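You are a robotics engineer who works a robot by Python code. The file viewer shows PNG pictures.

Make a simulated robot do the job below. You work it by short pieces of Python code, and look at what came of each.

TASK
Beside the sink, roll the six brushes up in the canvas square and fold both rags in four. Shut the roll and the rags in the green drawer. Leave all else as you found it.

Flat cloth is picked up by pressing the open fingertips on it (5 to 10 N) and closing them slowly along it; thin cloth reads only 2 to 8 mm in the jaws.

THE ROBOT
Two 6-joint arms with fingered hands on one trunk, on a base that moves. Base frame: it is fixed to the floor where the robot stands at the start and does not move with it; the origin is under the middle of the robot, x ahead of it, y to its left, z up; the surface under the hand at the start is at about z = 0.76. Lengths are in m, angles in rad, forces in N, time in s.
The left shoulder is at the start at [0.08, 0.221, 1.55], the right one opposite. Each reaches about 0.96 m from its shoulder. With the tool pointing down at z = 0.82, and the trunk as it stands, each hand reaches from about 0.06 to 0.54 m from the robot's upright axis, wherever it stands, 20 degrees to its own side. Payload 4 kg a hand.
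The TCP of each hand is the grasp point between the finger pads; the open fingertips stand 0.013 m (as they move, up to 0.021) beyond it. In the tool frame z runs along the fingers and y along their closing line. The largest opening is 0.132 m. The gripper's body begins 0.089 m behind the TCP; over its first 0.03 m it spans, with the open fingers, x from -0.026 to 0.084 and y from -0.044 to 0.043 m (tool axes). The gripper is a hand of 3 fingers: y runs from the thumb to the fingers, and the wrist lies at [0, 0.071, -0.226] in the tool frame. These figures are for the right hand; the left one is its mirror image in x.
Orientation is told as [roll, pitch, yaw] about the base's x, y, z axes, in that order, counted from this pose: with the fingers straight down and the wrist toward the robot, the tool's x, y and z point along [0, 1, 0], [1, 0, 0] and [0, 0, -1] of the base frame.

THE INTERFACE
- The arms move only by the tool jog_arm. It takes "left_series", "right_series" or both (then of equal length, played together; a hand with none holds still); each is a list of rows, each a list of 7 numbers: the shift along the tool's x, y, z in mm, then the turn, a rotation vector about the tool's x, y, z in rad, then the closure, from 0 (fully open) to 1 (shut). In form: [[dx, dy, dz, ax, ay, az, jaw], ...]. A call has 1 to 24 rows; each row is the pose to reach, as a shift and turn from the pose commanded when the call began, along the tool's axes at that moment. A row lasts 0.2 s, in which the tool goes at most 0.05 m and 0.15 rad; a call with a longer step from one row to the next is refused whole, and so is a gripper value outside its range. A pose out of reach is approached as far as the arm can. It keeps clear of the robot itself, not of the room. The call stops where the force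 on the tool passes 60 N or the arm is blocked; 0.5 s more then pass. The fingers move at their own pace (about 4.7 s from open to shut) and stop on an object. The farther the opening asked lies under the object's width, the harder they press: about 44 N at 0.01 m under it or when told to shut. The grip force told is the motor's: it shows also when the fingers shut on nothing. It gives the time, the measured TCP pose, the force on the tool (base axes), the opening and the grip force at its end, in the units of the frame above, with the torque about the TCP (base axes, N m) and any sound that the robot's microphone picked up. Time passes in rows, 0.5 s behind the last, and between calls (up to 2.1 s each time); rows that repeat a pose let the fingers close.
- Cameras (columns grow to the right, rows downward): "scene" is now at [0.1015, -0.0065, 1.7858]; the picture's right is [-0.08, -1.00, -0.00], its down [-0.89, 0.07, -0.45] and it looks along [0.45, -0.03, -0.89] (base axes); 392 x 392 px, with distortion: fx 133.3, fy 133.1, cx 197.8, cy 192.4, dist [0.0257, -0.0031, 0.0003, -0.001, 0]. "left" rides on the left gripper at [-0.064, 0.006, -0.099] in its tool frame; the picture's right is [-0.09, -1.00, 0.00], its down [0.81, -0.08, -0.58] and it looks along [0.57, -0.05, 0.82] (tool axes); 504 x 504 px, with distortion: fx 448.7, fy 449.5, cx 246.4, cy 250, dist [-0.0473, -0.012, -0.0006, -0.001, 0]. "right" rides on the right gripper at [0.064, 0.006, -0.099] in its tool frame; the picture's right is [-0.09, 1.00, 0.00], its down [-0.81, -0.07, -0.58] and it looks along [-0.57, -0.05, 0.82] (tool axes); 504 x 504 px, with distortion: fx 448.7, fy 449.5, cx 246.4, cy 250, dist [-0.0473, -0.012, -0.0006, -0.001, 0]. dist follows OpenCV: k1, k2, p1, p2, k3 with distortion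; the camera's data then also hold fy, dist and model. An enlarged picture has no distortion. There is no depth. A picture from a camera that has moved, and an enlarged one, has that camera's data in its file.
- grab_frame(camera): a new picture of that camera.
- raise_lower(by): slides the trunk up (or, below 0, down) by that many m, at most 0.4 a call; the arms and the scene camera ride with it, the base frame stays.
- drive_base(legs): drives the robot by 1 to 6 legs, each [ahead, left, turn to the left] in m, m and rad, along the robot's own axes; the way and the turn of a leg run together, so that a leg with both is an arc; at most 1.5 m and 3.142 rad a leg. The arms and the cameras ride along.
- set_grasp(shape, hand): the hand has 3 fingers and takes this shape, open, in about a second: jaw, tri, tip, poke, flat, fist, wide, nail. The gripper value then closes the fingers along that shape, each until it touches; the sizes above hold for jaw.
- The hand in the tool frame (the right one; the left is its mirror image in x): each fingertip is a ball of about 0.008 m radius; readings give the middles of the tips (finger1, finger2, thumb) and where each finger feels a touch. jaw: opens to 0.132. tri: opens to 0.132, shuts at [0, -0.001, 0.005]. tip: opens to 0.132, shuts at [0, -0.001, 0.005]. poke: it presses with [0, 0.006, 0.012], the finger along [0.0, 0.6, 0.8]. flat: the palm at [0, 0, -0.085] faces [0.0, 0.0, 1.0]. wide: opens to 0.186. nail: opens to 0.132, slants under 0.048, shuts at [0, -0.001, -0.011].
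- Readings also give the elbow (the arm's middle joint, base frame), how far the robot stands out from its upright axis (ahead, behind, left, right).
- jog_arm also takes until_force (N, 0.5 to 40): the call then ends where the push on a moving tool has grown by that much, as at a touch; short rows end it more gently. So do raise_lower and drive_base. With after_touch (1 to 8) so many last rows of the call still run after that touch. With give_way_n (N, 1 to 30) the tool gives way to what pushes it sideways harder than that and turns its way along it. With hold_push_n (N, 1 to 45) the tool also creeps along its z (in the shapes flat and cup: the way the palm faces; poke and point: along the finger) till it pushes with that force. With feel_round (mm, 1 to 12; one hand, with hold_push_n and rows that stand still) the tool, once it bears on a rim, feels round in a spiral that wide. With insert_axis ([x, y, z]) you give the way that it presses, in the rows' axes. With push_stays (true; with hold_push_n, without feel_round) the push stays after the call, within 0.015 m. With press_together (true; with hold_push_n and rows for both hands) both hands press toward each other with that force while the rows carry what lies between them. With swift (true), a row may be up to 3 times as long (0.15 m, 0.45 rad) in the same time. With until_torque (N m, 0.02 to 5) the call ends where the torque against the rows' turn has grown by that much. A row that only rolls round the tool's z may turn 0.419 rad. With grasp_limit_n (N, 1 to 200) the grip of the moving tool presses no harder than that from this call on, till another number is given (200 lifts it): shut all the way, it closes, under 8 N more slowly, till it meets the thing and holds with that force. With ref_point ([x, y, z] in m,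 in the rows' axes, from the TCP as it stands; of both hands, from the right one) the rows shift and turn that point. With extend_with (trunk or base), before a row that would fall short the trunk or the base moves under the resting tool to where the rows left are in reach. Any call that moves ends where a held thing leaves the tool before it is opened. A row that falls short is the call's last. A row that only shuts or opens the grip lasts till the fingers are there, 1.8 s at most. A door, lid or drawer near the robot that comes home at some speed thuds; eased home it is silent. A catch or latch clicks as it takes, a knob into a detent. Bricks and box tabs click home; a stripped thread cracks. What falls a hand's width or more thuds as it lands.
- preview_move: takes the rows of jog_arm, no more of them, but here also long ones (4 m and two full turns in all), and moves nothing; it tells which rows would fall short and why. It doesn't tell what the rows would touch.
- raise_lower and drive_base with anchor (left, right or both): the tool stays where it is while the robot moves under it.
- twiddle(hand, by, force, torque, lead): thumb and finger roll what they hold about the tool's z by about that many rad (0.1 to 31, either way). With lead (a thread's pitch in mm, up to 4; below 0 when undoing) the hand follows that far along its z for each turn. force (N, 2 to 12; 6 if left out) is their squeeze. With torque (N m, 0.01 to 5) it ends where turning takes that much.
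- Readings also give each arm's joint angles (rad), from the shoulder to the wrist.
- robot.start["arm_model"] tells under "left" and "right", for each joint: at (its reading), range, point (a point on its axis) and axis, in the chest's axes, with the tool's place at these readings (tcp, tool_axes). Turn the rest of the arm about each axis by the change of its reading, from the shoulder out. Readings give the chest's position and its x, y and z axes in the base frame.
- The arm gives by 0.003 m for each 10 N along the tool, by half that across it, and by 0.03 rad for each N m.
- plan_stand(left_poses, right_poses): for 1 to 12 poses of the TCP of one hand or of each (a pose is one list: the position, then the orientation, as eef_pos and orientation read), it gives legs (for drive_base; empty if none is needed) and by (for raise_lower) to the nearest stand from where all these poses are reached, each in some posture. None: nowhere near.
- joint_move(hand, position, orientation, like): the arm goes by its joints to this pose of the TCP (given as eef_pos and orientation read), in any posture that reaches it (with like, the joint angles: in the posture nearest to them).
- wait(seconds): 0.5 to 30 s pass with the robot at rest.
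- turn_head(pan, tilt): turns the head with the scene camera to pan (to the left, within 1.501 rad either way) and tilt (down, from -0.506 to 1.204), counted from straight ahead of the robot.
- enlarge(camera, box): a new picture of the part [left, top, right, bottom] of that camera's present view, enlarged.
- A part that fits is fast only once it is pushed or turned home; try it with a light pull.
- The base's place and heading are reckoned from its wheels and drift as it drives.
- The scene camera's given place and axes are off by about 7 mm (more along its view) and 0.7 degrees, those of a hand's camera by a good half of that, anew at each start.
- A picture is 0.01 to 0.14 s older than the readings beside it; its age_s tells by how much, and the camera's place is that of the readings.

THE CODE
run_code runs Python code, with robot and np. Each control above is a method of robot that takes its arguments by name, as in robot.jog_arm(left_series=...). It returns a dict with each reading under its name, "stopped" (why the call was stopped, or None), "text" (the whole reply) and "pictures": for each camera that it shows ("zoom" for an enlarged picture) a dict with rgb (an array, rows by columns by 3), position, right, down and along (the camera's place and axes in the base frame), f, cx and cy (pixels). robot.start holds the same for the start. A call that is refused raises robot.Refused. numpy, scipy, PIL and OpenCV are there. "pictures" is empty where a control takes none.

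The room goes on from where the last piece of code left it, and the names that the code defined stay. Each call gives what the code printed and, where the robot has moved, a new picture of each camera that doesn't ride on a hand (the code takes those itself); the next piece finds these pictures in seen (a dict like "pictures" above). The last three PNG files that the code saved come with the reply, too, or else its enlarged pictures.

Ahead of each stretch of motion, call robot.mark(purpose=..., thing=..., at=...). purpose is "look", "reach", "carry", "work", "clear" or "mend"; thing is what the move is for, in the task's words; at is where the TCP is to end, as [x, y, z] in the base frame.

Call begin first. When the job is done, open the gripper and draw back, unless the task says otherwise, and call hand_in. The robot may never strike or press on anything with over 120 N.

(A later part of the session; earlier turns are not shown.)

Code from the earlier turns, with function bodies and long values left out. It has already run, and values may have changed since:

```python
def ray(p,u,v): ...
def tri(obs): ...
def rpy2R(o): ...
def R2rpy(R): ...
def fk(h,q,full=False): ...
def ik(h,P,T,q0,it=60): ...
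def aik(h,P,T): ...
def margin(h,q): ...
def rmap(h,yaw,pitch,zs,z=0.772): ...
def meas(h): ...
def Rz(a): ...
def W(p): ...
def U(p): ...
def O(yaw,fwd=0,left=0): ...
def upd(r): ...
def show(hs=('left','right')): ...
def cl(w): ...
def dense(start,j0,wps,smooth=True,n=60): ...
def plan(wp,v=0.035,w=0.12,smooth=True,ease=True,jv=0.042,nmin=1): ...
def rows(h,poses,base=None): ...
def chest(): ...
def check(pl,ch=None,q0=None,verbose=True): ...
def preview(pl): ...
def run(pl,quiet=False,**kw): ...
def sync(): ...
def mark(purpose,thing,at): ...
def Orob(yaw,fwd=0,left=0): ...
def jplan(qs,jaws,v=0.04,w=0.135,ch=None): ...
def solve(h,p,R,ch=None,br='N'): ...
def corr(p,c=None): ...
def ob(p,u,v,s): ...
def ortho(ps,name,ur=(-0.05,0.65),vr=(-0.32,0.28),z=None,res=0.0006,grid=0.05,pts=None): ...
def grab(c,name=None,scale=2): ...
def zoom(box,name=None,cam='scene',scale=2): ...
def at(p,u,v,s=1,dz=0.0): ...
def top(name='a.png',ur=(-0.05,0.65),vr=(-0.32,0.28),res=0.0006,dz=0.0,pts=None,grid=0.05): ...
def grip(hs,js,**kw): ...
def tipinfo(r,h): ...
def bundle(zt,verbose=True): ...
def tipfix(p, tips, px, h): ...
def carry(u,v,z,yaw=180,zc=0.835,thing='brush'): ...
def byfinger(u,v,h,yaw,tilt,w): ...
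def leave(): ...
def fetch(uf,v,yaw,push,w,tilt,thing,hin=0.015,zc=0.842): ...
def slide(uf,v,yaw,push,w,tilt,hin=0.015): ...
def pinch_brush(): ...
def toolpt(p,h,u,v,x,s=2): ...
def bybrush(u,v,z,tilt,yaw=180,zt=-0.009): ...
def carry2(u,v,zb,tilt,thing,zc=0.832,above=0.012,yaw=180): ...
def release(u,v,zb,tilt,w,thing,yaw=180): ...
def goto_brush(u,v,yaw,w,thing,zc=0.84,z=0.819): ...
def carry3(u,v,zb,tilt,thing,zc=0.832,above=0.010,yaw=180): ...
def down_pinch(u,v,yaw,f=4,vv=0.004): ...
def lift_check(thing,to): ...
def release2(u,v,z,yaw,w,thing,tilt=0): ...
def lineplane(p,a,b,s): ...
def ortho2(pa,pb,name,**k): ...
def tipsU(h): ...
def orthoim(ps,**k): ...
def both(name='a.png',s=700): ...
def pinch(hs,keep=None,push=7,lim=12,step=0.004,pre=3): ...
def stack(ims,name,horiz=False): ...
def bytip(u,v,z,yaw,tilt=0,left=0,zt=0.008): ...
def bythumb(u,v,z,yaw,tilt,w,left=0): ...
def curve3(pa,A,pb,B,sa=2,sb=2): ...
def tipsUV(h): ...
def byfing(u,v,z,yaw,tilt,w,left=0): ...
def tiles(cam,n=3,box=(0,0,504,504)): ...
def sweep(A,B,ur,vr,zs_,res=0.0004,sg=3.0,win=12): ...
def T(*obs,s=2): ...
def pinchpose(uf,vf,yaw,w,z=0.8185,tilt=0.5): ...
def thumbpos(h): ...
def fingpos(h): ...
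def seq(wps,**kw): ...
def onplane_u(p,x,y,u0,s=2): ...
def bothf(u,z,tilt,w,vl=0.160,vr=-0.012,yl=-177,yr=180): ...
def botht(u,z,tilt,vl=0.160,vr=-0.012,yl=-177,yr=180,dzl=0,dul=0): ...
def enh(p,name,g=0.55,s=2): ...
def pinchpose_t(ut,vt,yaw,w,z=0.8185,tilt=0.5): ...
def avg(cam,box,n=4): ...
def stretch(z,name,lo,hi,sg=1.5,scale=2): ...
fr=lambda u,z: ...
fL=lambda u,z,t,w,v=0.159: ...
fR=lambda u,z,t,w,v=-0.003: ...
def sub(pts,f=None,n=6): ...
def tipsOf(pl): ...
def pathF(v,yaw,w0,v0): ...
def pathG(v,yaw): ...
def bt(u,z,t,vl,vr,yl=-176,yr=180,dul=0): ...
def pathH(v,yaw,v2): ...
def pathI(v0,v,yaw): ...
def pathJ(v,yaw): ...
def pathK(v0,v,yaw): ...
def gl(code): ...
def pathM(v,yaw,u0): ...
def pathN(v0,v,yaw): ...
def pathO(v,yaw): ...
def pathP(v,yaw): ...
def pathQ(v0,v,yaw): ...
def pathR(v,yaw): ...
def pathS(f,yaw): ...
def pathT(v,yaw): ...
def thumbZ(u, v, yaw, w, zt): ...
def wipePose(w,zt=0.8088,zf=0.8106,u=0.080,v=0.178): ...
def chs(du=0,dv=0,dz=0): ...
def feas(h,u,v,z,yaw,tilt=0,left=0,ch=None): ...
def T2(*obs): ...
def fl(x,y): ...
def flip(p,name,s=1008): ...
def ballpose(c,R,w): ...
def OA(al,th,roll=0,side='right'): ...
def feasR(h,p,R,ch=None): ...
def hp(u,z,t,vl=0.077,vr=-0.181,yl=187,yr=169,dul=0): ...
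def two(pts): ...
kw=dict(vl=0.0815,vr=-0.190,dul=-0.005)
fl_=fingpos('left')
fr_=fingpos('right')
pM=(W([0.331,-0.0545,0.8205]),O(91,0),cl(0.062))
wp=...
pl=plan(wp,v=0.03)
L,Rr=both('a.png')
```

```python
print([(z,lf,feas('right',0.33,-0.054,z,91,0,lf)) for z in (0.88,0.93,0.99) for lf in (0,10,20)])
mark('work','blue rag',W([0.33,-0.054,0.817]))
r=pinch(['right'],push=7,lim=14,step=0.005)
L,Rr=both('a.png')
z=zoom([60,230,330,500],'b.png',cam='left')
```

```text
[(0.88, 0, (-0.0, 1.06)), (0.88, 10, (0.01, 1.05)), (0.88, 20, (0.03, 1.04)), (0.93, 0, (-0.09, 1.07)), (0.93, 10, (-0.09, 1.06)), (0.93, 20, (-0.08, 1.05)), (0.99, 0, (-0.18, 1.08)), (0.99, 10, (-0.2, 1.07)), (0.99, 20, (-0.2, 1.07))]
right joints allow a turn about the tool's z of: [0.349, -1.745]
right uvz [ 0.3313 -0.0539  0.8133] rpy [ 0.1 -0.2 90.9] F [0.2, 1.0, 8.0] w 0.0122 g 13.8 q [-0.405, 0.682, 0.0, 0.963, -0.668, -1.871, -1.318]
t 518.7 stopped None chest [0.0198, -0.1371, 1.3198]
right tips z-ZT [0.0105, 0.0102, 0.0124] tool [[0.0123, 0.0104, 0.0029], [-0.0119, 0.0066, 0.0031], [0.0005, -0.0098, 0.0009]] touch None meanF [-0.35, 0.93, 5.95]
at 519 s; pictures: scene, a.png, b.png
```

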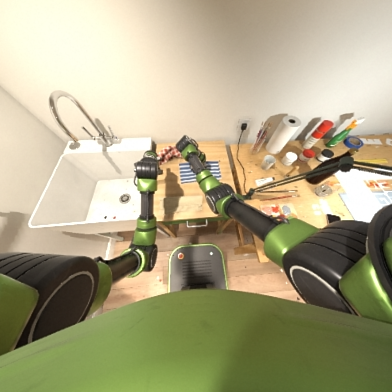

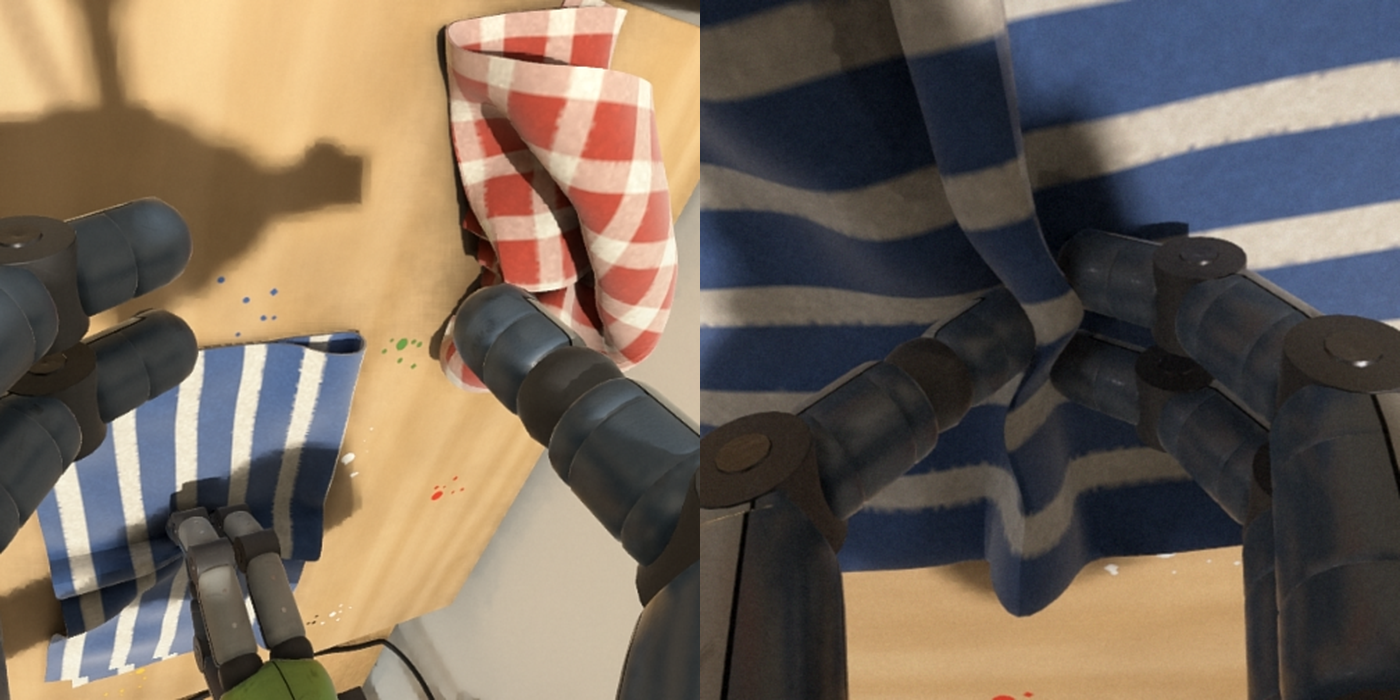

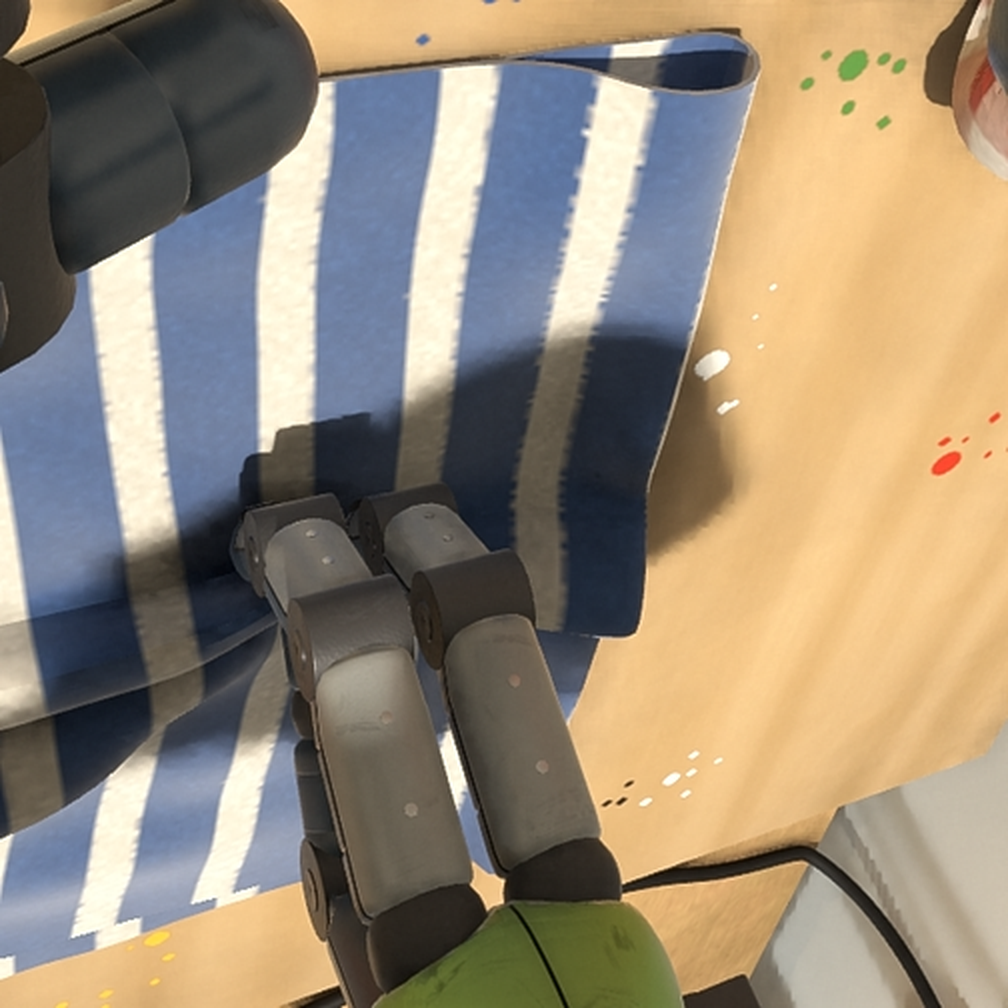

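```python
for z in (0.86,0.90,0.94,0.98): print(z,[(y,feas('right',0.325,-0.06,z,y,0)) for y in (91,100,110,120,130)])
for t in (0,15,30): print(t,[(u,z,feas('right',u,-0.18,z,170,t)) for u,z in [(0.23,0.98),(0.2,0.95),(0.13,0.88),(0.06,0.825)]])
```

```text
0.86 [(91, (0.03, 1.05)), (100, (0.11, 1.04)), (110, (0.2, 1.03)), (120, (0.29, 1.02)), (130, (0.38, 1.01))]
0.9 [(91, (-0.04, 1.05)), (100, (0.03, 1.05)), (110, (0.12, 1.04)), (120, (0.21, 1.03)), (130, (0.3, 1.02))]
0.94 [(91, (-0.11, 1.06)), (100, (-0.03, 1.05)), (110, (0.05, 1.05)), (120, (0.14, 1.04)), (130, (0.22, 1.03))]
0.98 [(91, (-0.18, 1.07)), (100, (-0.1, 1.07)), (110, (-0.01, 1.06)), (120, (0.07, 1.05)), (130, (0.15, 1.04))]
0 [(0.23, 0.98, (0.06, 0.97)), (0.2, 0.95, (0.08, 0.96)), (0.13, 0.88, (0.15, 0.94)), (0.06, 0.825, (0.24, 0.96))]
15 [(0.23, 0.98, (0.11, 0.95)), (0.2, 0.95, (0.14, 0.95)), (0.13, 0.88, (0.2, 0.95)), (0.06, 0.825, (0.2, 0.98))]
30 [(0.23, 0.98, (0.2, 0.94)), (0.2, 0.95, (0.19, 0.95)), (0.13, 0.88, (0.2, 0.97)), (0.06, 0.825, (0.25, 1.01))]
at 519 s; pictures: none, as the robot has not moved
```

```python
wp={'right':[(W([0.330,-0.055,0.86]),O(96,0),1.0),(W([0.325,-0.06,0.92]),O(112,0),1.0),(W([0.312,-0.075,0.975]),O(130,2),1.0)]}
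pl=plan(wp,v=0.02); res=check(pl)
r=run(pl); tipinfo(r,'right')
L,Rr=both('a.png')
zs=zoom([165,135,225,195],'b.png',scale=2)
```

```text
right 10 rows; maxerr 0.0001 bad [] maxdq 0.12 minmargin 0.09 qend [-0.39  0.57  0.    1.64 -0.7  -1.84 -2.2 ] elbow zmin 1.03
right joints allow a turn about the tool's z of: [0.175, -0.873]
right uvz [ 0.3118 -0.0758  0.9734] rpy [ -1.2   1.2 129.9] F [-0.5, 0.3, -1.0] w 0.008 g 14.0 q [-0.393, 0.565, 0.0, 1.649, -0.705, -1.854, -2.203]
t 521.4 stopped None chest [0.0208, -0.1372, 1.3198]
right tips z-ZT [0.1687, 0.1704, 0.1729] tool [[0.0119, 0.0094, 0.0043], [-0.0119, 0.0066, 0.0031], [0.0001, -0.0081, 0.0007]] touch None meanF None
at 522 s; pictures: scene, a.png, b.png
```

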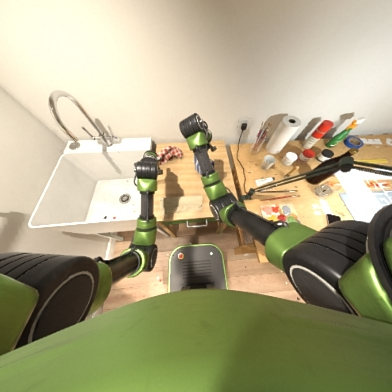

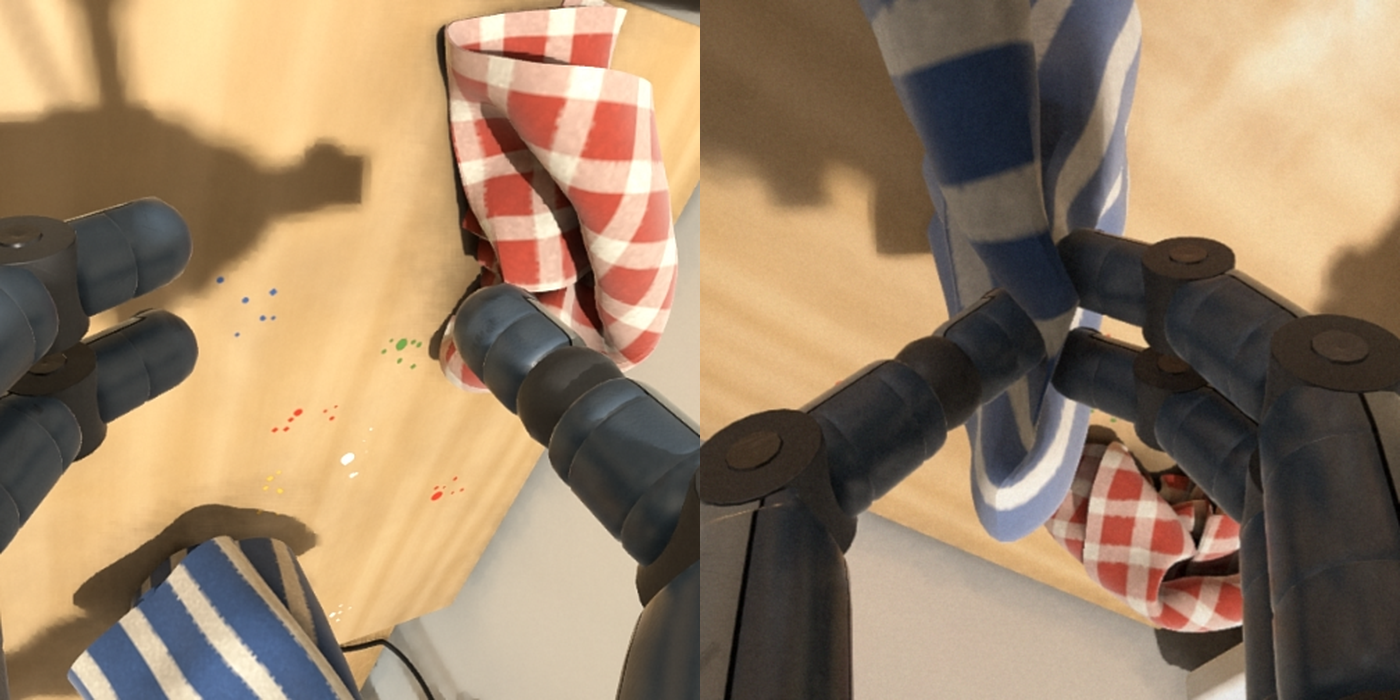

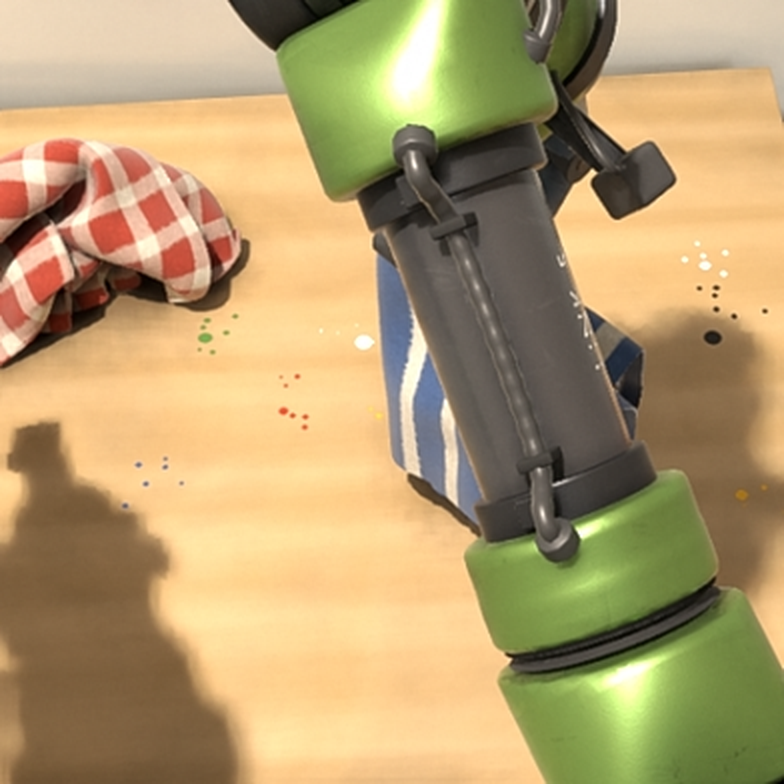

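```python
mark('carry','blue rag',W([0.26,-0.165,0.985]))
wp={'right':[(W([0.26,-0.165,0.985]),O(168,8),1.0)],'left':[(W([0.29,0.14,0.935]),O(188,8,-42),cl(0.05))]}
pl=plan(wp,v=0.02,w=0.1); res=check(pl)
r=run(pl)
L1=grab('left'); flip(L1,'a.png')
z=zoom([130,130,370,370],cam='left'); flip(z,'b.png')
Rr=grab('right','c.png')
```

```text
right 9 rows; maxerr 0.0000 bad [] maxdq 0.09 minmargin 0.14 qend [-0.18  0.29  0.    2.12 -0.26 -1.6  -2.86] elbow zmin 0.97
left 9 rows; maxerr 0.0000 bad [] maxdq 0.11 minmargin 0.16 qend [ 0.14  0.2   0.    1.89  0.56 -1.26 -2.79] elbow zmin 0.95
min wrist dist 0.248
left joints allow a turn about the tool's z of: [0.175, -1.396] | right joints allow a turn about the tool's z of: [1.047, -0.175]
right uvz [ 0.2596 -0.166   0.9836] rpy [ -1.7   7.6 167.7] F [-0.5, 1.6, -1.0] w 0.0077 g 14.5 q [-0.183, 0.281, 0.0, 2.129, -0.267, -1.607, -2.862]
left uvz [0.2905 0.1404 0.9338] rpy [  42.9    1.8 -171.5] F [-0.4, -0.4, 0.0] w 0.0486 g 0.0 q [0.148, 0.197, 0.0, 1.899, 0.576, -1.262, -2.794]
t 524.9 stopped None chest [0.0206, -0.1376, 1.3198]
at 526 s; pictures: scene, a.png, b.png, c.png
```

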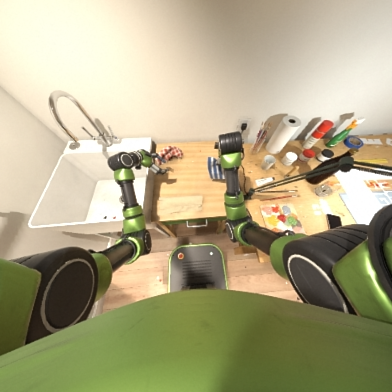

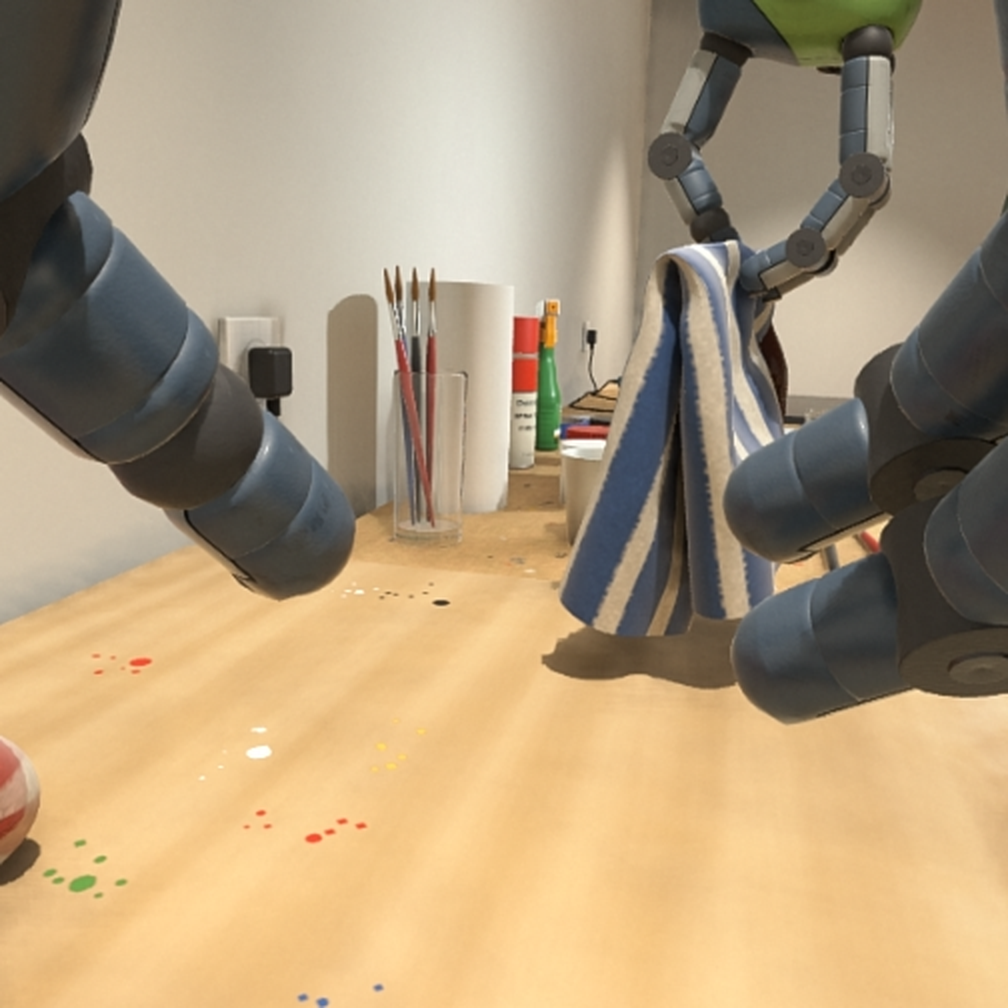

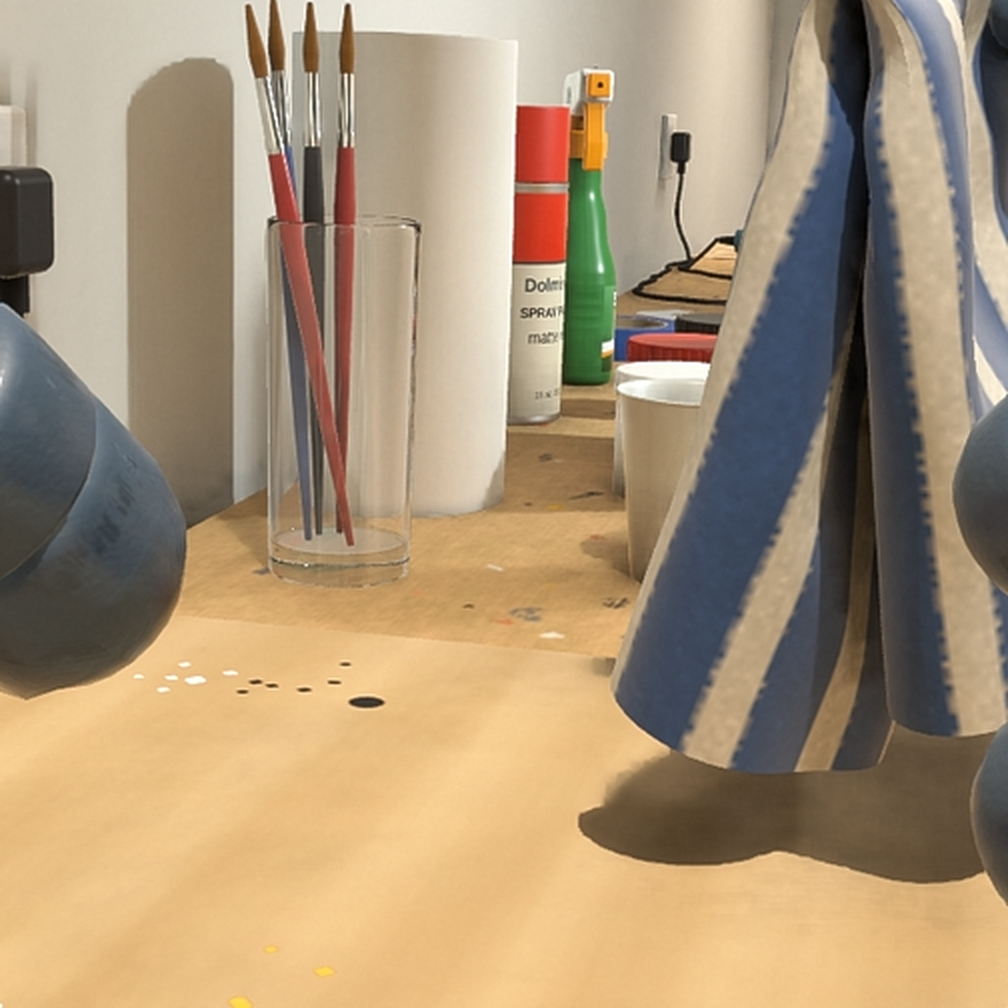

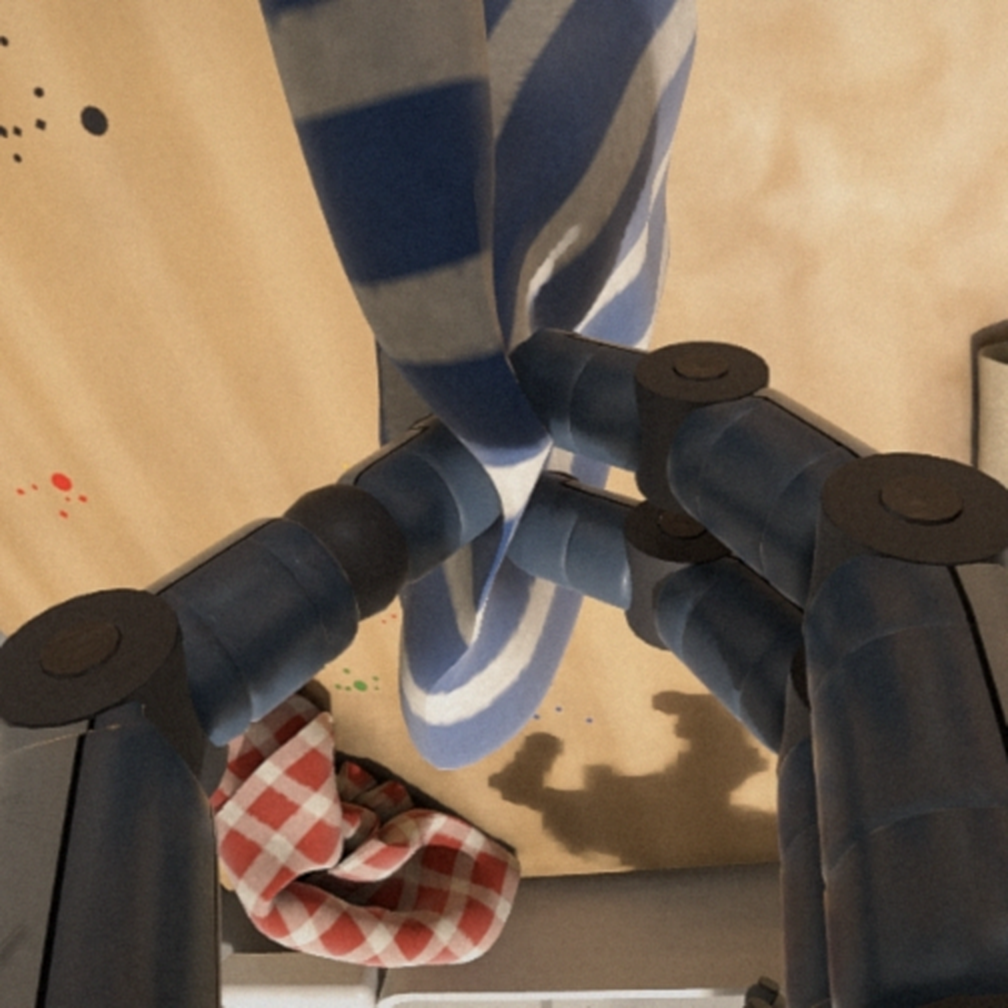

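```python
zs=zoom([200,148,240,188],'a.png',scale=3)
z=zoom([40,190,300,450],cam='left'); flip(z,'b.png')
```

```text
at 526 s; pictures: a.png, b.png
```

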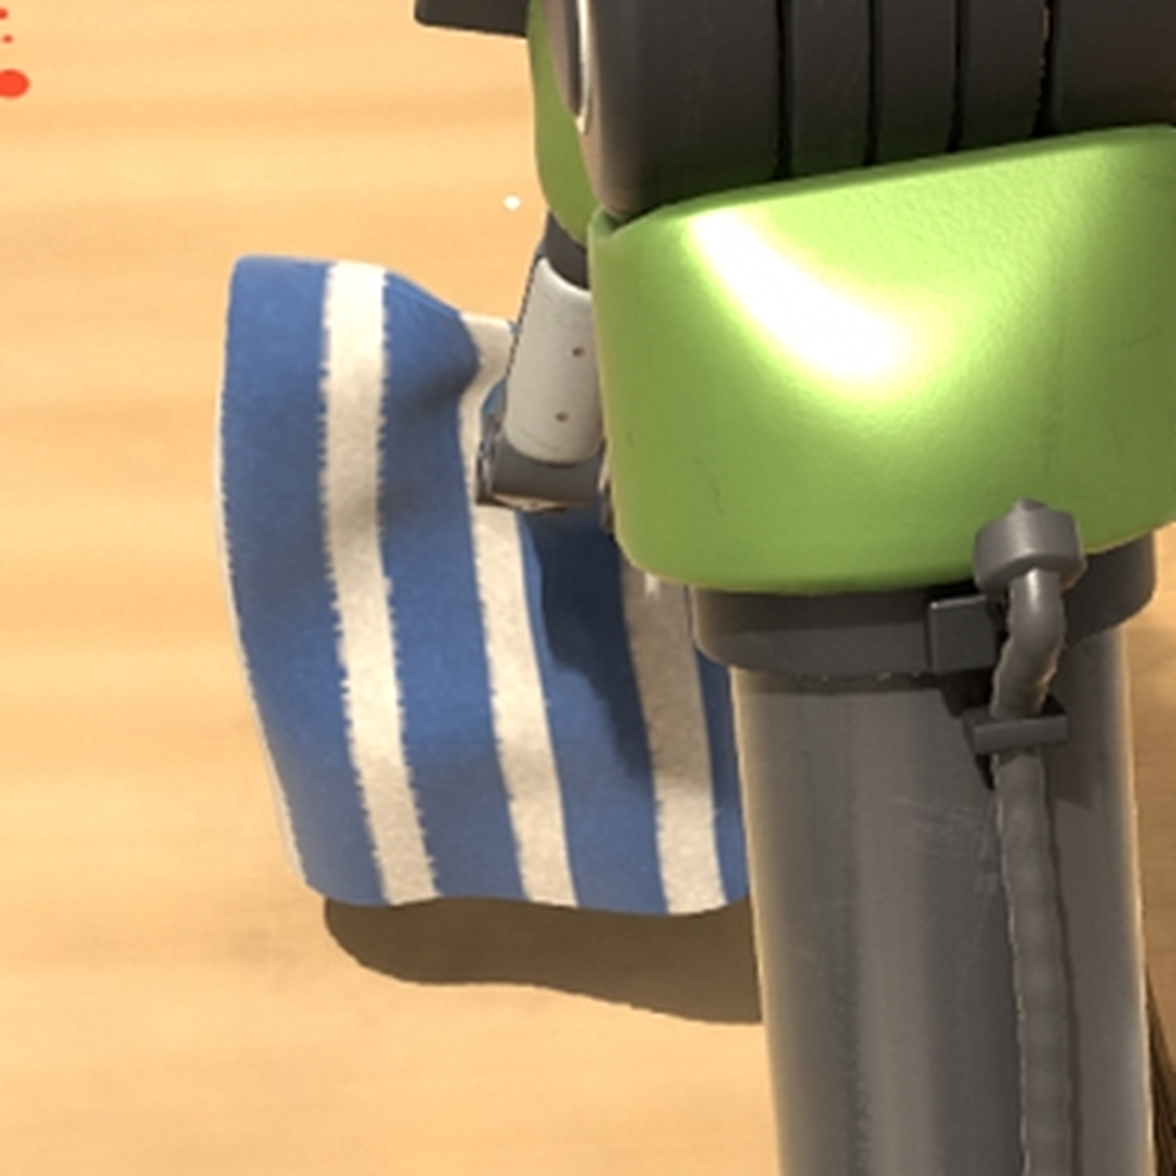

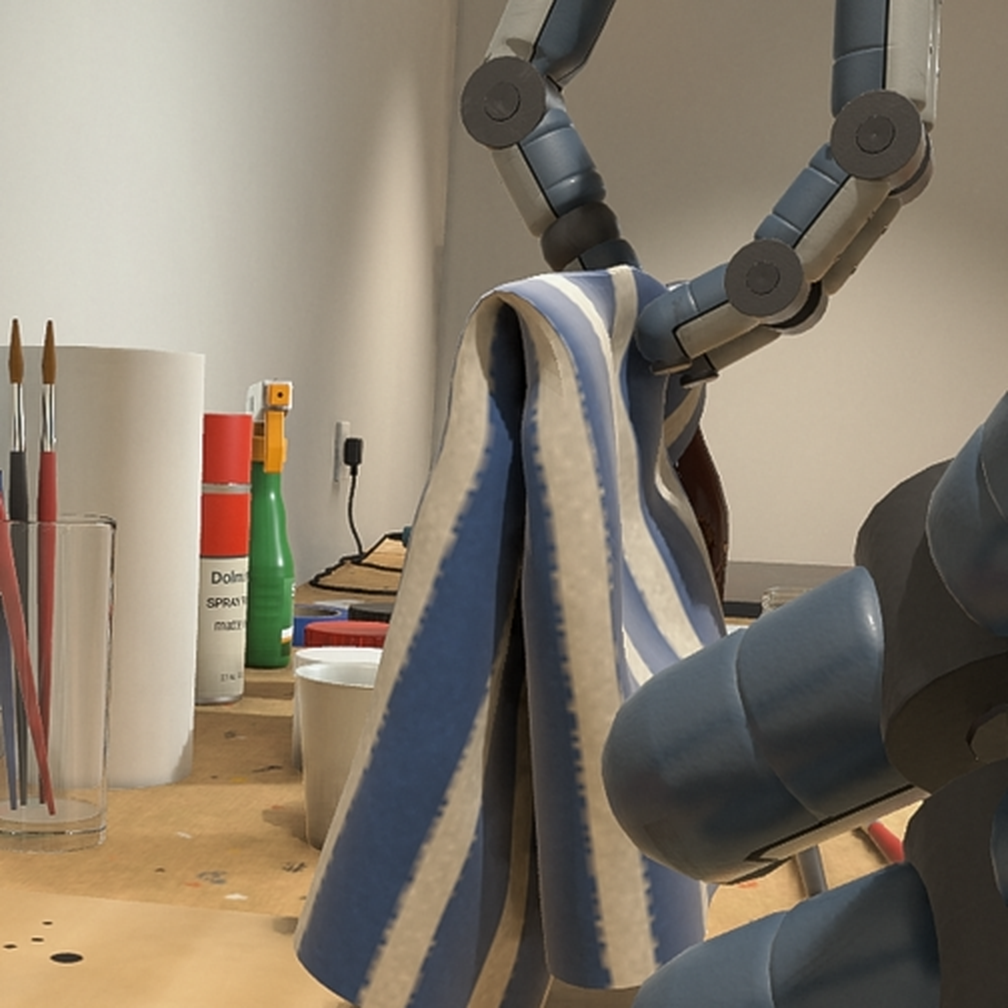

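```python
mark('work','blue rag',W([0.08,-0.178,0.828]))
wp={'right':[(W([0.228,-0.176,0.960]),O(170,14),1.0),(W([0.175,-0.178,0.918]),O(172,22),1.0),(W([0.12,-0.178,0.868]),O(174,28),1.0),(W([0.08,-0.178,0.830]),O(175,30),1.0)]}
pl=plan(wp,v=0.018); res=check(pl)
r=run(pl)
L1=grab('left'); z=zoom([0,60,260,320],cam='left'); flip(z,'a.png')
zs=zoom([200,170,250,220],'b.png',scale=3)
Rr=grab('right','c.png')
```

```text
right 15 rows; maxerr 0.0000 bad [] maxdq 0.10 minmargin 0.13 qend [-0.34 -0.65  0.    2.31 -0.71 -0.59 -2.33] elbow zmin 0.94
right joints allow a turn about the tool's z of: [1.92, 0.0]
right uvz [ 0.0783 -0.1787  0.8297] rpy [ -2.6  29.7 174.3] F [-0.4, 1.5, 0.7] w 0.0077 g 13.6 q [-0.356, -0.654, 0.0, 2.311, -0.735, -0.597, -2.307]
t 529.3 stopped None chest [0.0189, -0.1382, 1.3198]
at 529 s; pictures: scene, a.png, b.png, c.png
```

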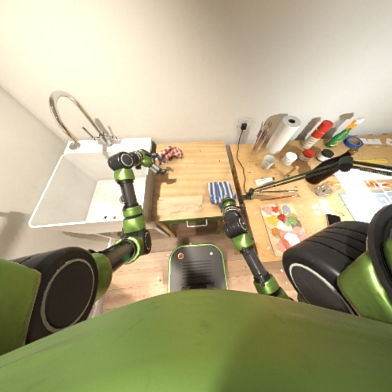

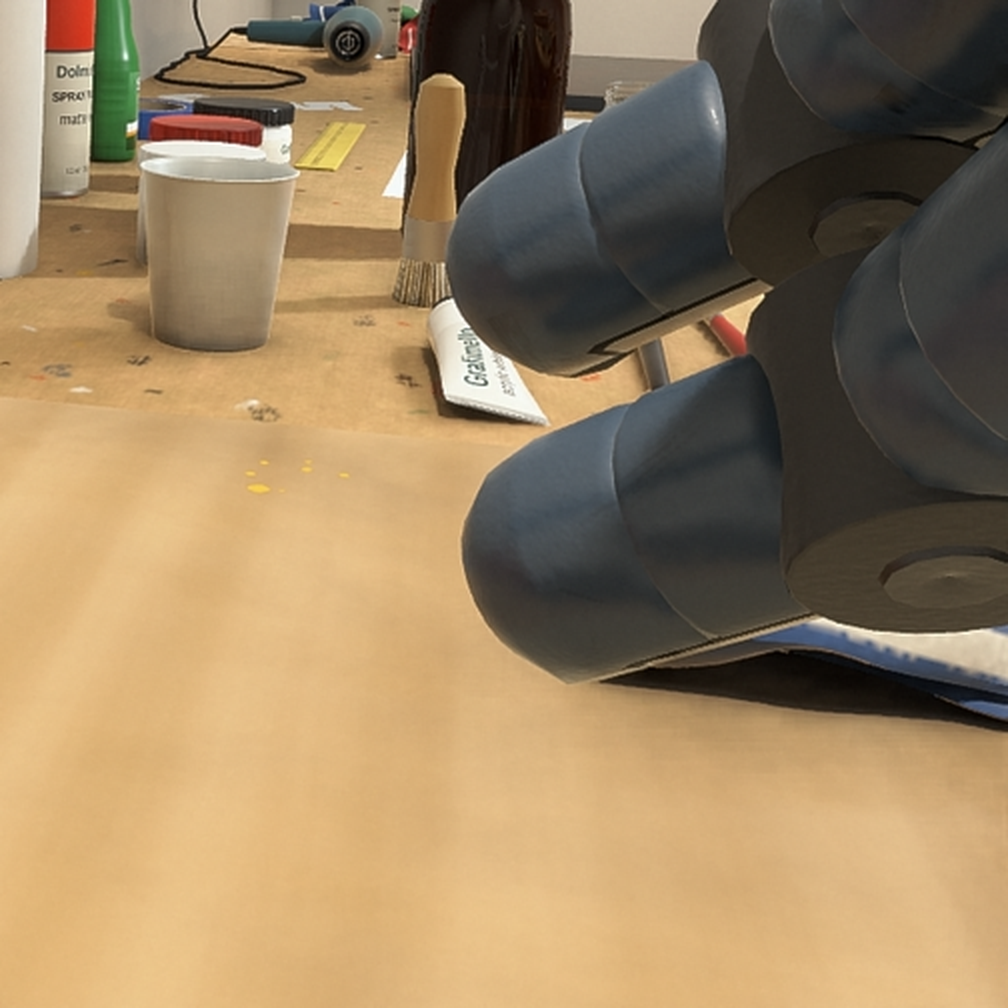

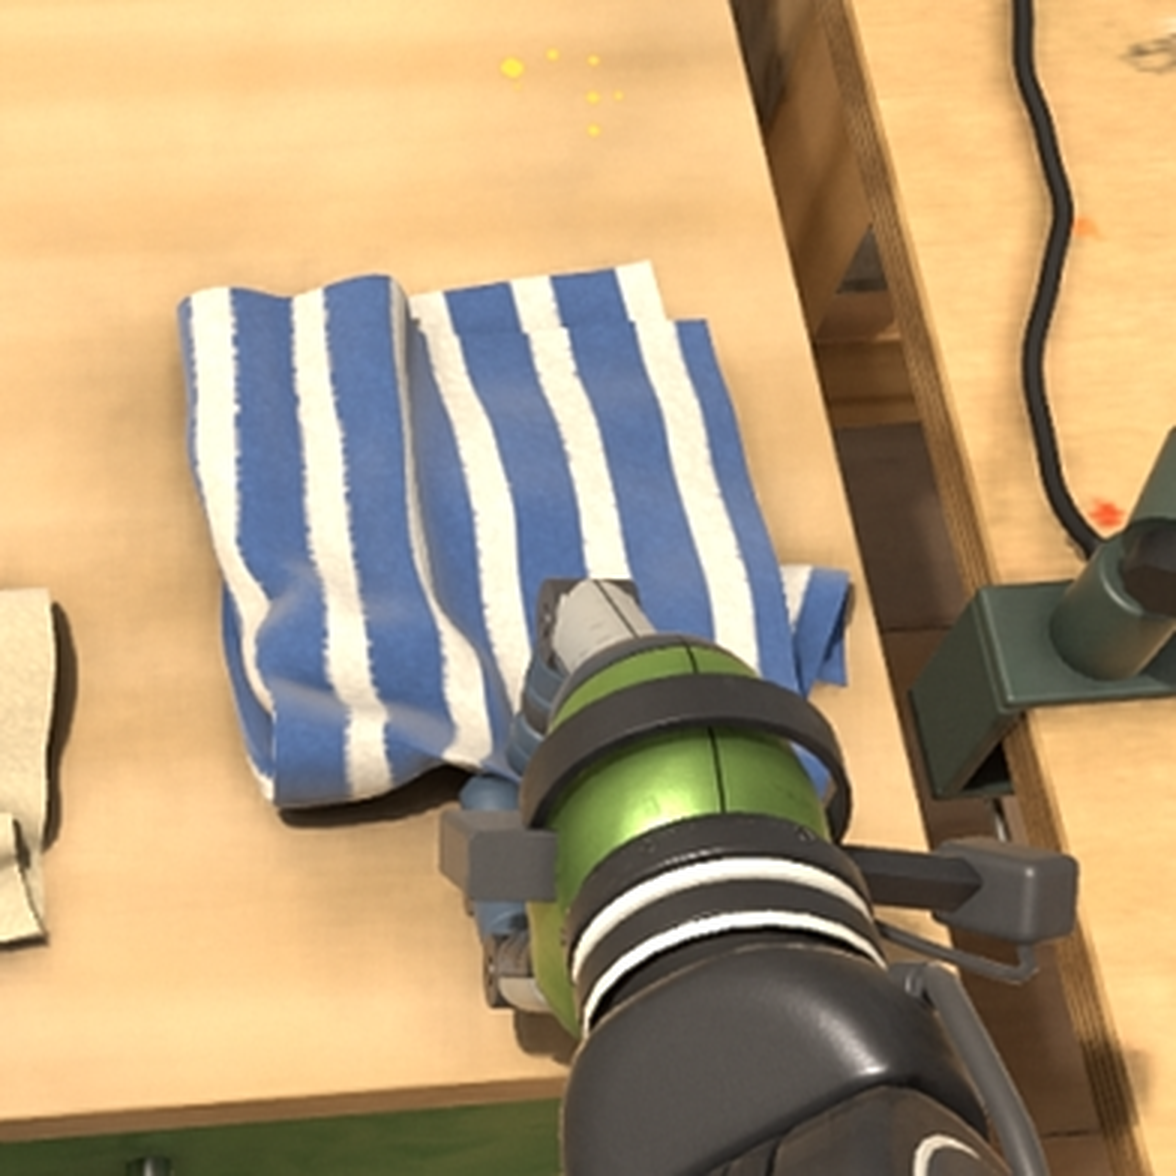

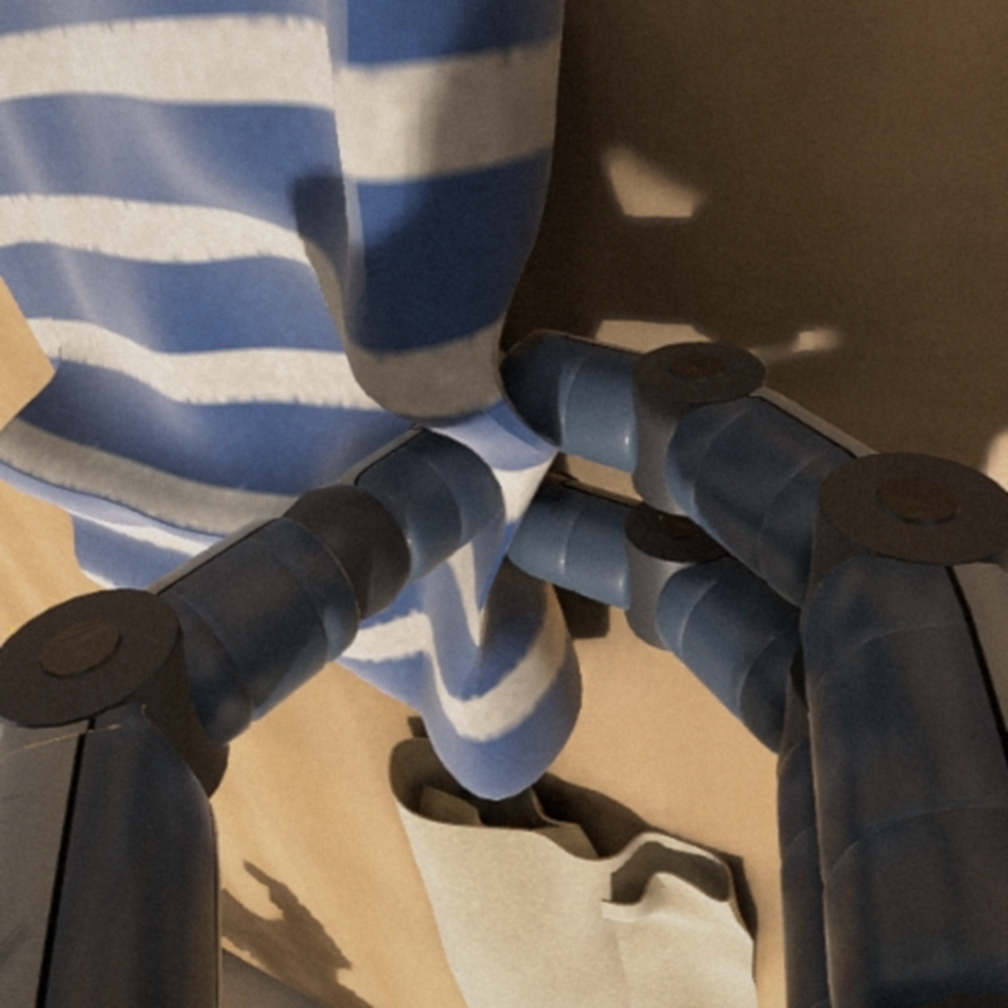

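```python
mark('mend','blue rag',W([0.37,-0.172,0.985]))
wp={'right':[(W([0.125,-0.178,0.885]),O(174,28),1.0),(W([0.19,-0.177,0.96]),O(172,26),1.0),(W([0.28,-0.175,0.992]),O(173,28),1.0),(W([0.37,-0.172,0.985]),O(175,32),1.0)]}
pl=plan(wp,v=0.028); res=check(pl)
r=run(pl)
L1=grab('left'); flip(L1,'a.png')
zs=zoom([195,135,245,185],'b.png',scale=3)
Rr=grab('right','c.png')
```

```text
right 14 rows; maxerr 0.0002 bad [] maxdq 0.13 minmargin 0.09 qend [-0.13  0.25  0.    1.95 -0.22 -0.97 -2.91] elbow zmin 0.94
right joints allow a turn about the tool's z of: [1.745, 0.0]
right uvz [ 0.3687 -0.1733  0.9836] rpy [ -3.1  31.7 174.1] F [-1.5, 1.5, 0.2] w 0.0077 g 13.9 q [-0.134, 0.244, 0.0, 1.969, -0.218, -0.976, -2.909]
t 532.7 stopped None chest [0.0205, -0.1376, 1.3198]
at 534 s; pictures: scene, a.png, b.png, c.png
```

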